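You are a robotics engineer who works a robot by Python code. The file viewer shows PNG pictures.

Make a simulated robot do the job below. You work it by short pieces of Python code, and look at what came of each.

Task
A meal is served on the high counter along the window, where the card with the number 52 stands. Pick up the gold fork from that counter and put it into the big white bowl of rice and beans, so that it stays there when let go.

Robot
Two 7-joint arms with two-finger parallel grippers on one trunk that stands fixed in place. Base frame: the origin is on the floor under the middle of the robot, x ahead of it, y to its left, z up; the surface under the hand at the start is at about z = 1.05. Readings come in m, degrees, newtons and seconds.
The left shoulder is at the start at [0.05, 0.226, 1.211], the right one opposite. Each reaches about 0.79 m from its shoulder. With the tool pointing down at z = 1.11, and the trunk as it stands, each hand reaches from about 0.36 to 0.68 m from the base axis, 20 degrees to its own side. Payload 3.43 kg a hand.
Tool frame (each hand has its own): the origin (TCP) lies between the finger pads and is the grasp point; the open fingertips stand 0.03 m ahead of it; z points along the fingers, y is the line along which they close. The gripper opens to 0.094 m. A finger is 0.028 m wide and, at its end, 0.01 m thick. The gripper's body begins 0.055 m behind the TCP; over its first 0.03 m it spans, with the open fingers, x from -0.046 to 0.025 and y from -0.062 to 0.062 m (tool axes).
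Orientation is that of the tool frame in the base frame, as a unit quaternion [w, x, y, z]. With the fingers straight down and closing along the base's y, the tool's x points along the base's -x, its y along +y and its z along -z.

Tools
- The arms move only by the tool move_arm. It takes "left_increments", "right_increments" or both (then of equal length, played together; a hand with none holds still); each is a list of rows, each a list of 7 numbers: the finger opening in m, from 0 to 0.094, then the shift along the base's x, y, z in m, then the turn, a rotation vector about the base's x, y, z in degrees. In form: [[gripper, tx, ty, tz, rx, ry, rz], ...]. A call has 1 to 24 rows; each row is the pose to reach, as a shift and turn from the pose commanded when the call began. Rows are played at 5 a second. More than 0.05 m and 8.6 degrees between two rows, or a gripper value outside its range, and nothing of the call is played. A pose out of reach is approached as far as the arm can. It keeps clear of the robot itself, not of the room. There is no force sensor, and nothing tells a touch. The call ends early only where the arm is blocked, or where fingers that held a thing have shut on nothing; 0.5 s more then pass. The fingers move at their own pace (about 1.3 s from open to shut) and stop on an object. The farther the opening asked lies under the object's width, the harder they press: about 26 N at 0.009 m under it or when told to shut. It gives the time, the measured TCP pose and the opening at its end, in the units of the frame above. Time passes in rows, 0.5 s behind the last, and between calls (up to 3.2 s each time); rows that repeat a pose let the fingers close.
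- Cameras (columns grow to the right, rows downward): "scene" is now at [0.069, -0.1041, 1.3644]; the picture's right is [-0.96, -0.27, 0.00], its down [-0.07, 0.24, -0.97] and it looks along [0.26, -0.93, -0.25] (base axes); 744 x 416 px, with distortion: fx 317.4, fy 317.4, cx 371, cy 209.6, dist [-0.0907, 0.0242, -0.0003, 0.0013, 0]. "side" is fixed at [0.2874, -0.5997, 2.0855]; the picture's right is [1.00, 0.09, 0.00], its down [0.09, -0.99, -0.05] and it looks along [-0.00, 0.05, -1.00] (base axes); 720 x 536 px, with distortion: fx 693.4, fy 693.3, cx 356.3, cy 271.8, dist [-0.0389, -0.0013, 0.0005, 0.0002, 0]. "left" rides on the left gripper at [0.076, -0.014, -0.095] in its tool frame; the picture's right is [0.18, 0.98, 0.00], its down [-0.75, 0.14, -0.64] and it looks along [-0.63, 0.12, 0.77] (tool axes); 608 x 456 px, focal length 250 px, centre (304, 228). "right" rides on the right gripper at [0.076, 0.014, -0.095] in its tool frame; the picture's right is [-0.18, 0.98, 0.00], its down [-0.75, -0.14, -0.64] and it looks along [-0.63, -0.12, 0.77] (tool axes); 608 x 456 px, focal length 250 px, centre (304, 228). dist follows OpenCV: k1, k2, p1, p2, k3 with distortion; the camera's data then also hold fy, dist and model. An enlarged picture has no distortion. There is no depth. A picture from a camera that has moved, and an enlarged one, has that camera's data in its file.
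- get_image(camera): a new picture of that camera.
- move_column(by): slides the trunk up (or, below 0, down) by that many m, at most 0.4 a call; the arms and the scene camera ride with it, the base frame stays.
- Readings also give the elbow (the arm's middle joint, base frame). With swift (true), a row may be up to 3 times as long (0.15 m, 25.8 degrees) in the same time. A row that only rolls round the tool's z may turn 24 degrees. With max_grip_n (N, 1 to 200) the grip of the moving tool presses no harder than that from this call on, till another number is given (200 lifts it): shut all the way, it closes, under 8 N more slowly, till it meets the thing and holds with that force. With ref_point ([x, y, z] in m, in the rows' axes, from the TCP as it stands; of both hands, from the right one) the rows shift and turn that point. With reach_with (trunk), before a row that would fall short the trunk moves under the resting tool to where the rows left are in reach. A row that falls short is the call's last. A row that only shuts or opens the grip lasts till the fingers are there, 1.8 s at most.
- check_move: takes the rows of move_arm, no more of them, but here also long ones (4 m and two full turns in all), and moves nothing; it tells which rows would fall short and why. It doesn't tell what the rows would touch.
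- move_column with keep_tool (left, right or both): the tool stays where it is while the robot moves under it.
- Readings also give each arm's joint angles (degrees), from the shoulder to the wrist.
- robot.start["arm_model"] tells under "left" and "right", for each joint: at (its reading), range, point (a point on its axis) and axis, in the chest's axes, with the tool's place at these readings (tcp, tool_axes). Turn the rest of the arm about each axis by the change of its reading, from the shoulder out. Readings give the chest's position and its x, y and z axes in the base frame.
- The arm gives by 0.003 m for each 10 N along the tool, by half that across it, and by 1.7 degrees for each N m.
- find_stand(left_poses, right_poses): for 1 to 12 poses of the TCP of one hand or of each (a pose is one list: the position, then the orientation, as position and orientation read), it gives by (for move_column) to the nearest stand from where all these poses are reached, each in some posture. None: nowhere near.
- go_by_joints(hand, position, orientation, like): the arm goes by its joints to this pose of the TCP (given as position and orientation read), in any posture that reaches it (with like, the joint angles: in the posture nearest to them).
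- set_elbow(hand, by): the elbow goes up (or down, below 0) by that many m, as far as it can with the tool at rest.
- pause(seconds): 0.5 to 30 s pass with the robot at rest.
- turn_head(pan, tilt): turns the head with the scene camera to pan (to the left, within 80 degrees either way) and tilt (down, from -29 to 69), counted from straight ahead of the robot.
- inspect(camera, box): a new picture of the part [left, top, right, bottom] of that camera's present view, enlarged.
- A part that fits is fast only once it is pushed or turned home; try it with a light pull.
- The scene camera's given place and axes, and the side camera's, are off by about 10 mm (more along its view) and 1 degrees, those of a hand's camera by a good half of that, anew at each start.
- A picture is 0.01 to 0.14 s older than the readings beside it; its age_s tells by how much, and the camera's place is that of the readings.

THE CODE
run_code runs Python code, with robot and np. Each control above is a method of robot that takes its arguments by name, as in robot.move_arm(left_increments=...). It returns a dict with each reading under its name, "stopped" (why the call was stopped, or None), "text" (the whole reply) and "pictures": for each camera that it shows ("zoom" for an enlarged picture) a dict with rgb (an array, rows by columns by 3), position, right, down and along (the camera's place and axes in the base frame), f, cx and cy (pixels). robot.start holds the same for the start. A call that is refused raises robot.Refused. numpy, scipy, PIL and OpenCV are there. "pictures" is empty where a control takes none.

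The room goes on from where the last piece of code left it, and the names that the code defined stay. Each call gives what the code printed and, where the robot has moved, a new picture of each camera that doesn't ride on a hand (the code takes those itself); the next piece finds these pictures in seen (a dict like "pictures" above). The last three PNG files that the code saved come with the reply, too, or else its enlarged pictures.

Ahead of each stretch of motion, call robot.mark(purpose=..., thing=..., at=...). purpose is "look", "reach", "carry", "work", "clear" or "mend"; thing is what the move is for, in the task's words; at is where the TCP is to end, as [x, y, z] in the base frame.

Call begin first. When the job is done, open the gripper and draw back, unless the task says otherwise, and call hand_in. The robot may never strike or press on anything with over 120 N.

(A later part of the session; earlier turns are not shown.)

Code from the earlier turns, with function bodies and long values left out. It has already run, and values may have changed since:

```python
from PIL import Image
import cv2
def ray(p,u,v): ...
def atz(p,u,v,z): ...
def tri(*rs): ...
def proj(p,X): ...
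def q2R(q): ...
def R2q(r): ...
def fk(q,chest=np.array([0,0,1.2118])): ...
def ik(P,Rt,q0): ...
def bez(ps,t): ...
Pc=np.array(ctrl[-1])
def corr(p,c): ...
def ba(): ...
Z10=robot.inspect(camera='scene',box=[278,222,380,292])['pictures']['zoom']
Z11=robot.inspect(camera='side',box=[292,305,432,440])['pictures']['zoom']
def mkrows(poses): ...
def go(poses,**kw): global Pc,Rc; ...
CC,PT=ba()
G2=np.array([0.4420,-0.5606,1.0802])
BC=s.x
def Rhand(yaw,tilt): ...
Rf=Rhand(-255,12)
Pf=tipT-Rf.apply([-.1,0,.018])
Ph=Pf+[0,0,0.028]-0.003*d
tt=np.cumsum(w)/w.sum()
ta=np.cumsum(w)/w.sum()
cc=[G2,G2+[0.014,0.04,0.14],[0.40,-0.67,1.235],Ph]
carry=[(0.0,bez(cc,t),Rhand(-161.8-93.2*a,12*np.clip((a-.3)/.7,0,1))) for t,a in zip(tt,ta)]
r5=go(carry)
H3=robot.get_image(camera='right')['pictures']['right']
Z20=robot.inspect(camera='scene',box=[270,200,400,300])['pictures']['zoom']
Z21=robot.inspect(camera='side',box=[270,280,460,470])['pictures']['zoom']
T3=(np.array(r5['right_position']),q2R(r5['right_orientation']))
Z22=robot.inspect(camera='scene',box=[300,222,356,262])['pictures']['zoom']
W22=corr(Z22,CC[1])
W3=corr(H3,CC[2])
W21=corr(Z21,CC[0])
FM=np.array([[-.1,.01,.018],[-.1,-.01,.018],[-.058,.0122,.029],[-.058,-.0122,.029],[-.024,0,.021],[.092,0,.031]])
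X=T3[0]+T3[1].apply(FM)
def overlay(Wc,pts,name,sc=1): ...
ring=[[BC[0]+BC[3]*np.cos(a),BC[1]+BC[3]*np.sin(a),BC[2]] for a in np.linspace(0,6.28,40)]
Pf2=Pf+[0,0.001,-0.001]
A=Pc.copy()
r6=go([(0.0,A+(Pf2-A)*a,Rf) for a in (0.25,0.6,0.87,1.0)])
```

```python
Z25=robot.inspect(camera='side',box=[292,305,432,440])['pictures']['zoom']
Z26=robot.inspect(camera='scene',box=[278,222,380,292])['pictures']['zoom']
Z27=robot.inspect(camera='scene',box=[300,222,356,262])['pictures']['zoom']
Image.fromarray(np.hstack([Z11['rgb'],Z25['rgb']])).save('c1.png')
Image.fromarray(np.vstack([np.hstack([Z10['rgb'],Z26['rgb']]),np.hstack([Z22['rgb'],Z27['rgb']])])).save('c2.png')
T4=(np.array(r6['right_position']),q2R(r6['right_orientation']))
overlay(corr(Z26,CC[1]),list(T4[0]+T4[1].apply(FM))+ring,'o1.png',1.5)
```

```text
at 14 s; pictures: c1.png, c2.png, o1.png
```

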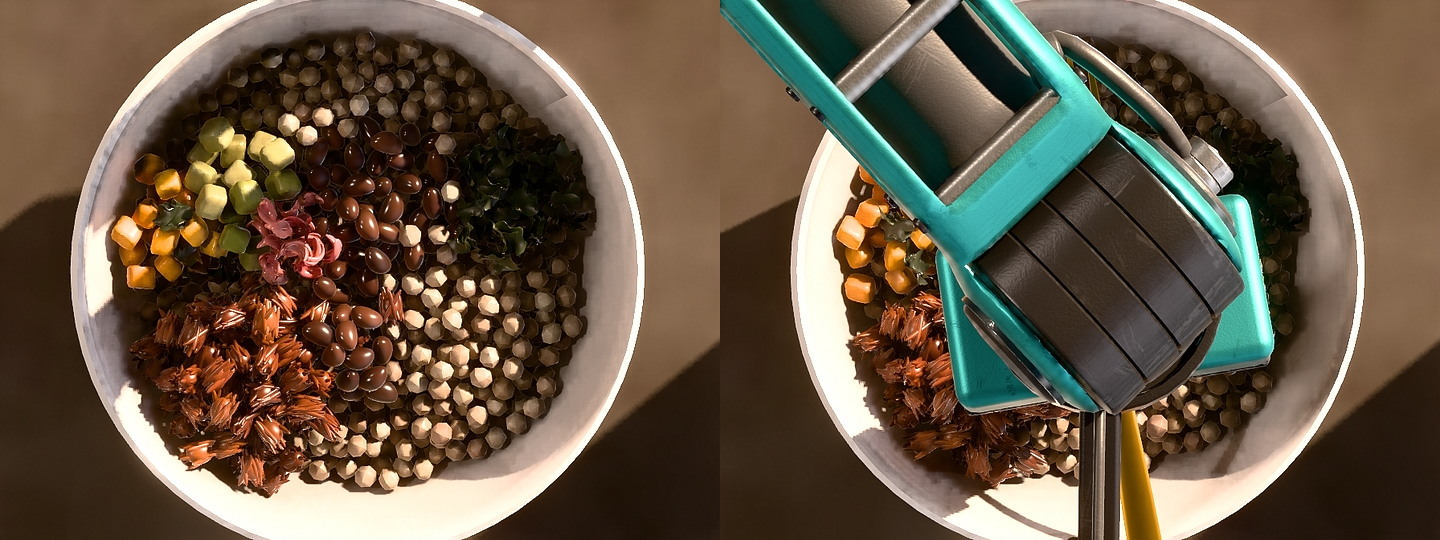

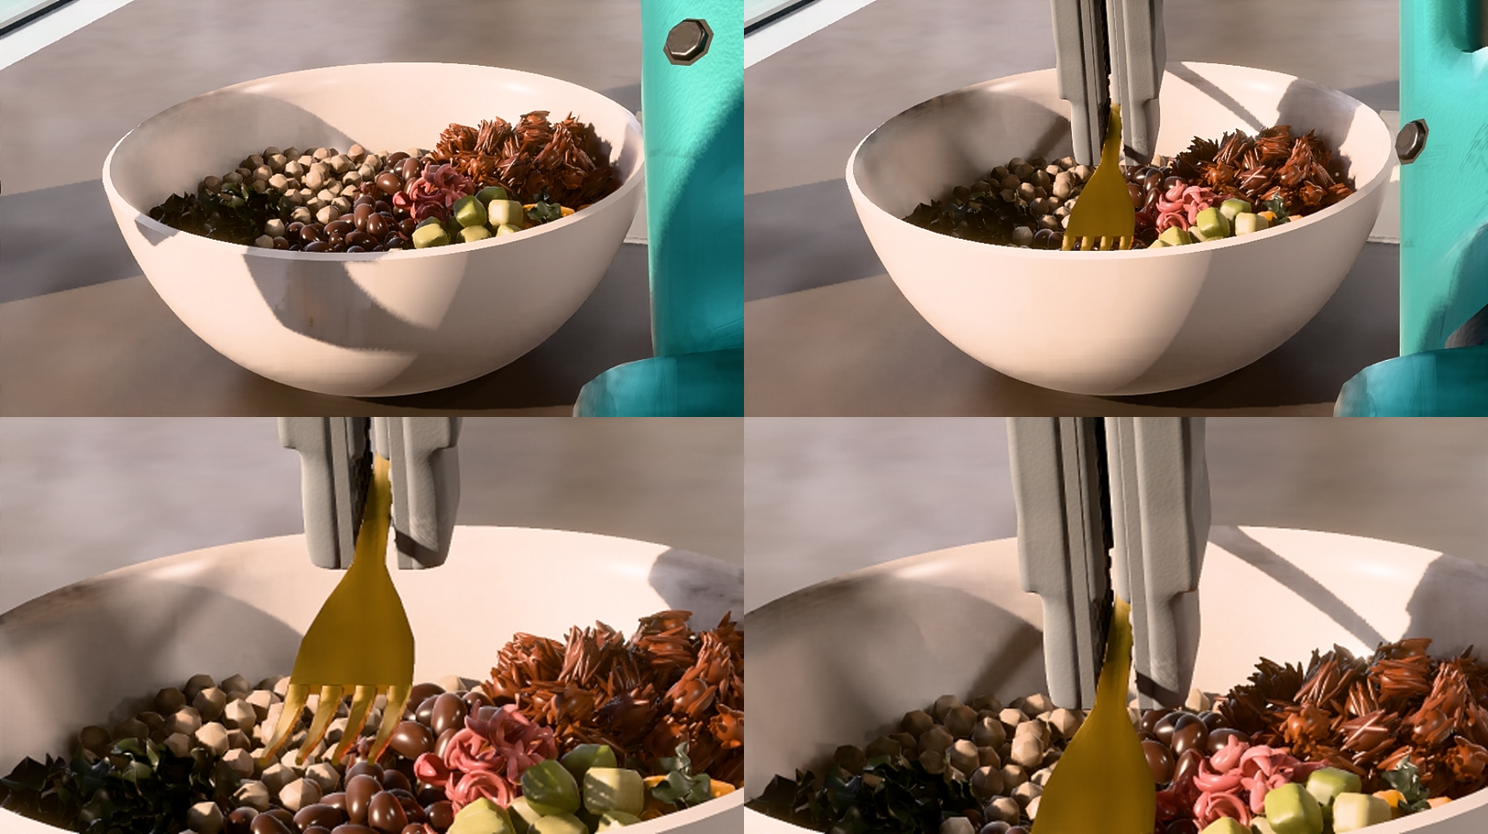

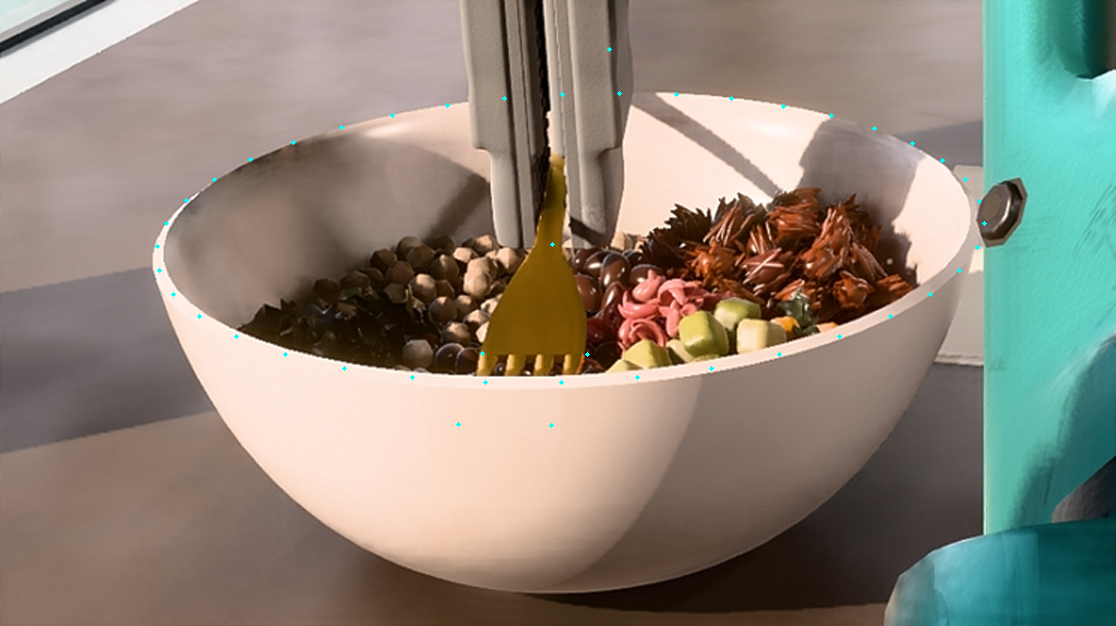

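```python
Pf3=Pc+[0,0,-0.0025]
robot.mark(purpose='carry',thing='gold fork',at=Pf3.tolist())
r7=go([(0.0,Pf3,Rf)])
up=np.array([0,0.02,0.125])
robot.mark(purpose='clear',thing='gold fork',at=(Pf3+up).tolist())
r8=go([(0.024,Pf3,Rf)]+[(g,Pf3+up*a,Rf) for a,g in [(0.08,.024),(0.28,.032),(0.55,.046),(0.82,.06),(1.0,.07)]])
Z28=robot.inspect(camera='scene',box=[272,215,382,295])['pictures']['zoom']
Z29=robot.inspect(camera='right',box=[160,10,450,250])['pictures']['zoom']
Z30=robot.inspect(camera='side',box=[270,280,460,470])['pictures']['zoom']
```

```text
None 15.0 [0.3223, -0.7092, 1.146] [0.063, 0.79, -0.605, 0.082] 0.0067 [-12.6, 129.5, -32.9, 63.0, -39.0, 65.7, 34.4] [0.1076, -0.4662, 1.3884]
None 17.1 [0.32, -0.6875, 1.2717] [0.063, 0.79, -0.604, 0.084] 0.0704 [-10.5, 137.4, -28.9, 52.1, -35.8, 83.2, 30.8] [0.1072, -0.4372, 1.4206]
at 18 s; pictures: scene, side, 054_zoom.png, 055_zoom.png, 056_zoom.png
```

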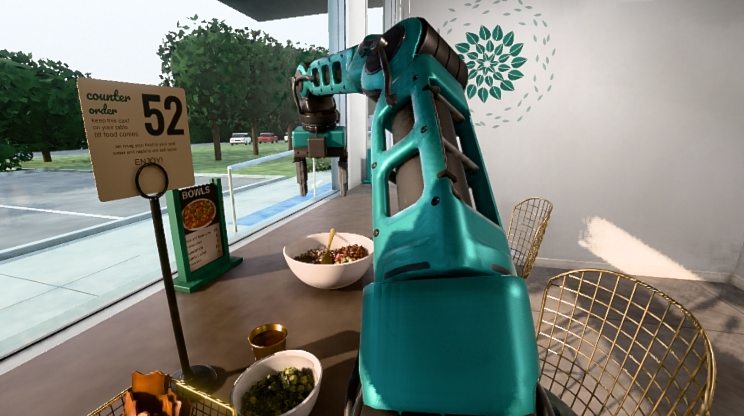

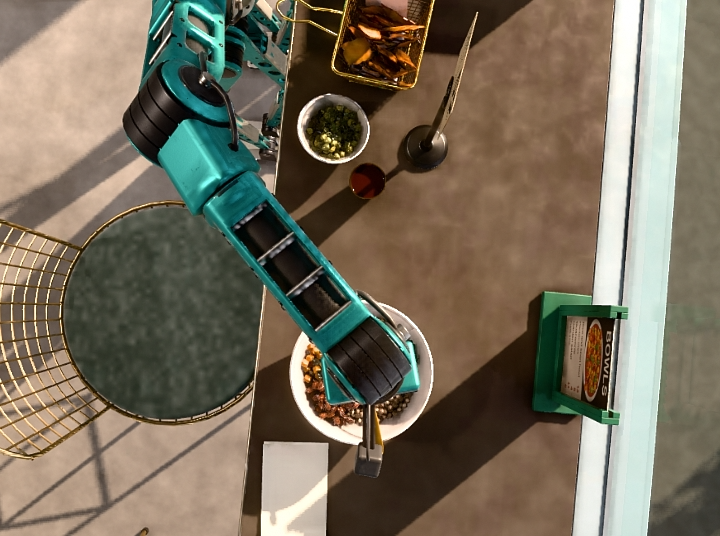

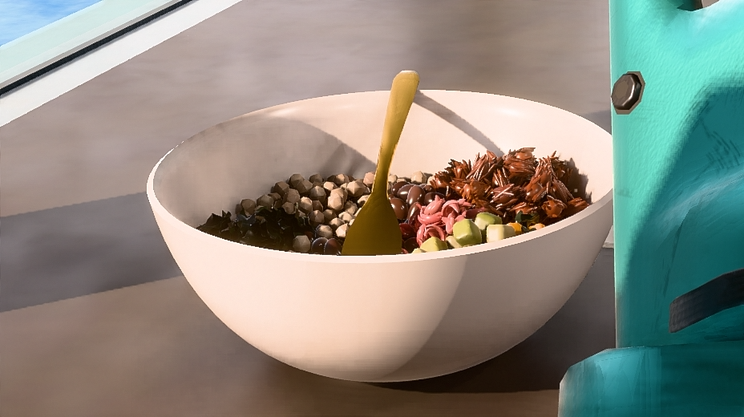

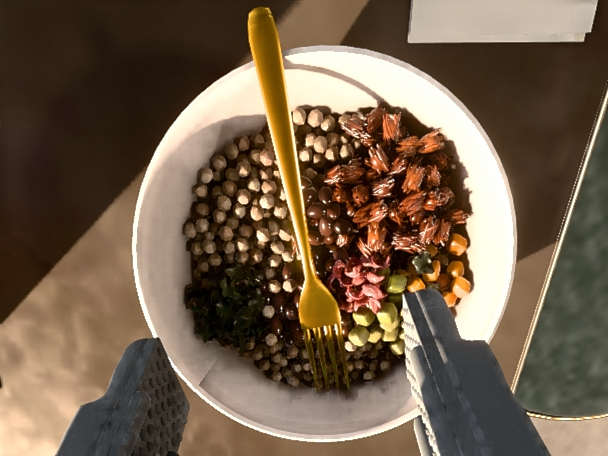

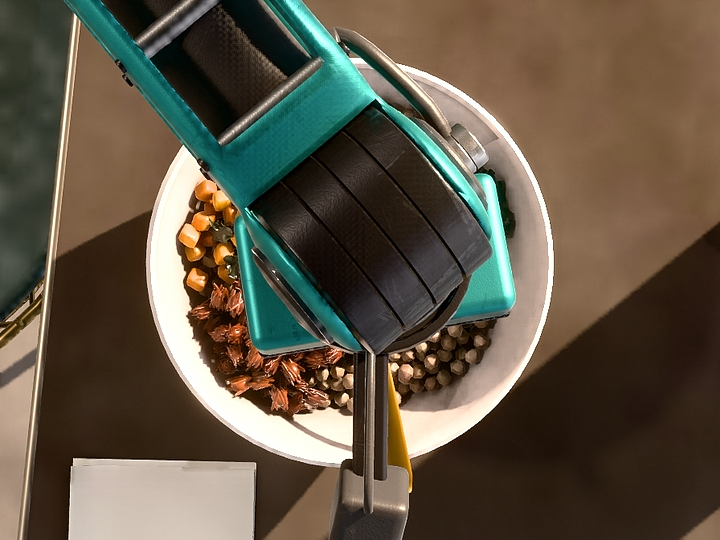

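```python
r9=robot.pause(seconds=2)
Z31=robot.inspect(camera='right',box=[160,10,450,250])['pictures']['zoom']
H4=robot.get_image(camera='right')['pictures']['right']
Image.fromarray(np.hstack([Z29['rgb'],Z31['rgb']])).save('c1.png')
Image.fromarray(H4['rgb']).resize((912,684),Image.LANCZOS).save('h4.png')
W28=corr(Z28,CC[1]);W29=corr(Z29,CC[2])
print('handle end',tri(ray(W28,408,72),ray(W29,260,9)),'neck',tri(ray(W28,379,194),ray(W29,311,279)))
```

```text
handle end (array([ 0.3471, -0.7981,  1.1357]), [0.001427289844999685, 0.0014272898449996356]) neck (array([ 0.3172, -0.6899,  1.1175]), [0.0005009838994628265, 0.0005009838994628603])
at 20 s; pictures: scene, side, c1.png, h4.png
```

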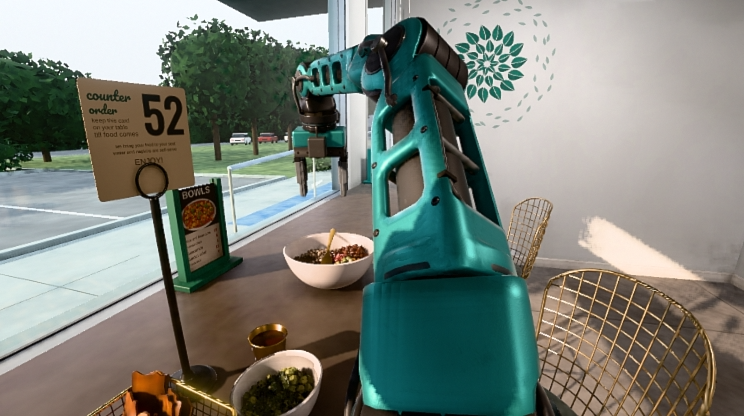

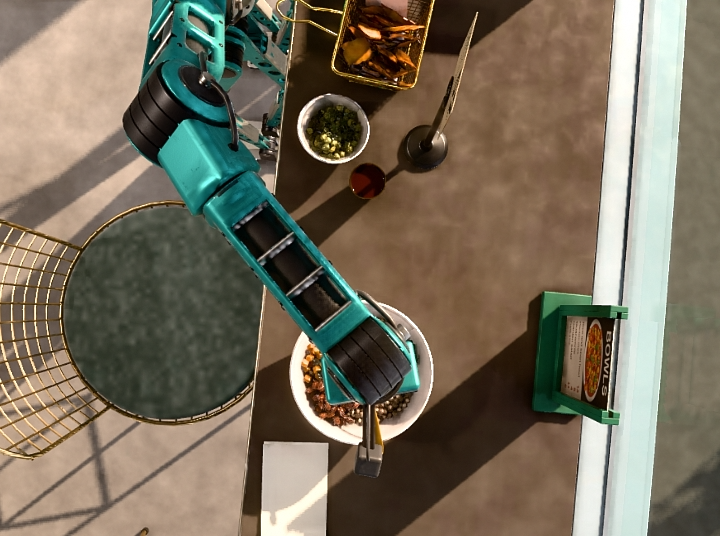

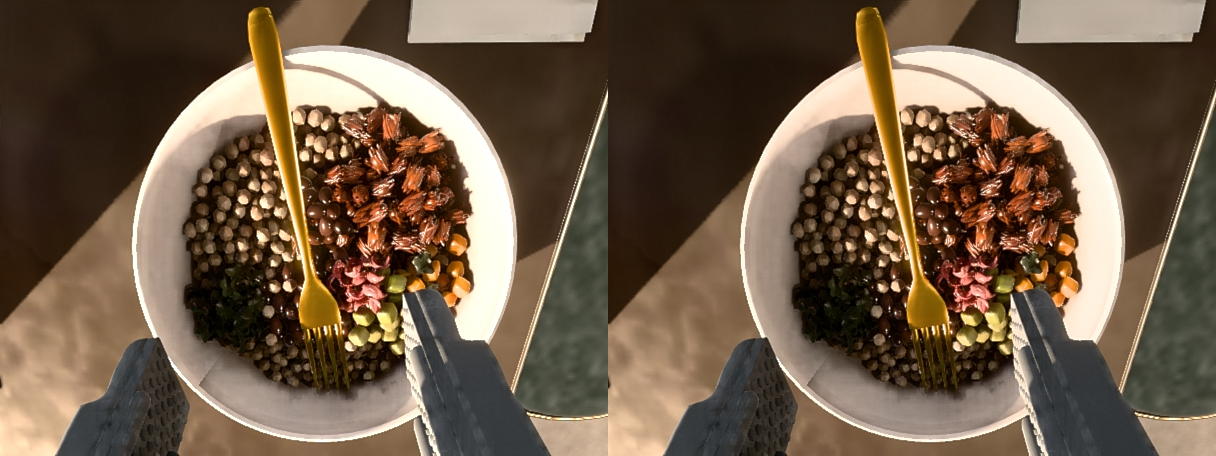

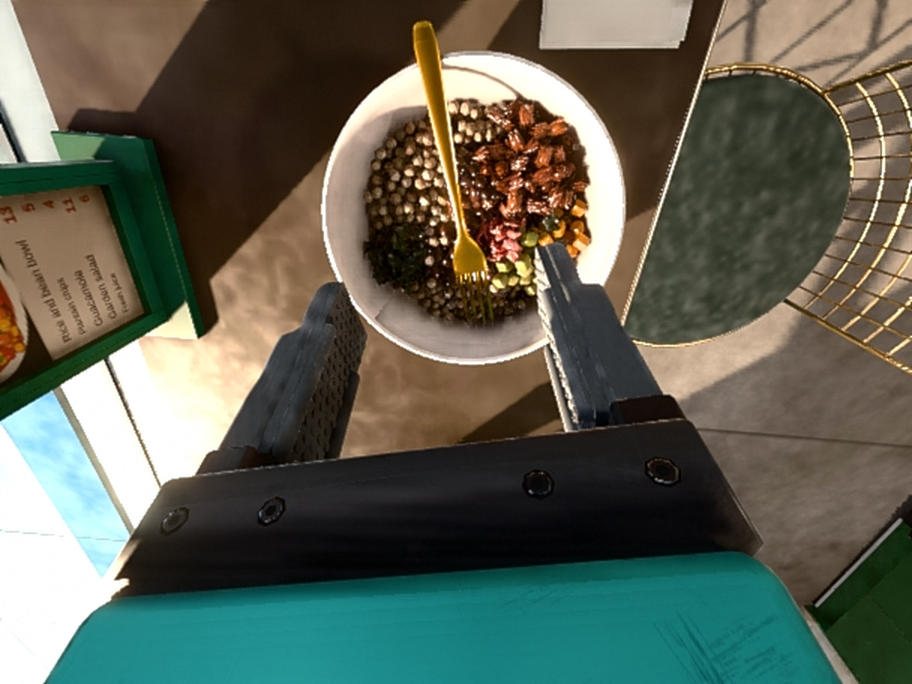

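Request:
hand_in()

```text
Handed in.
```

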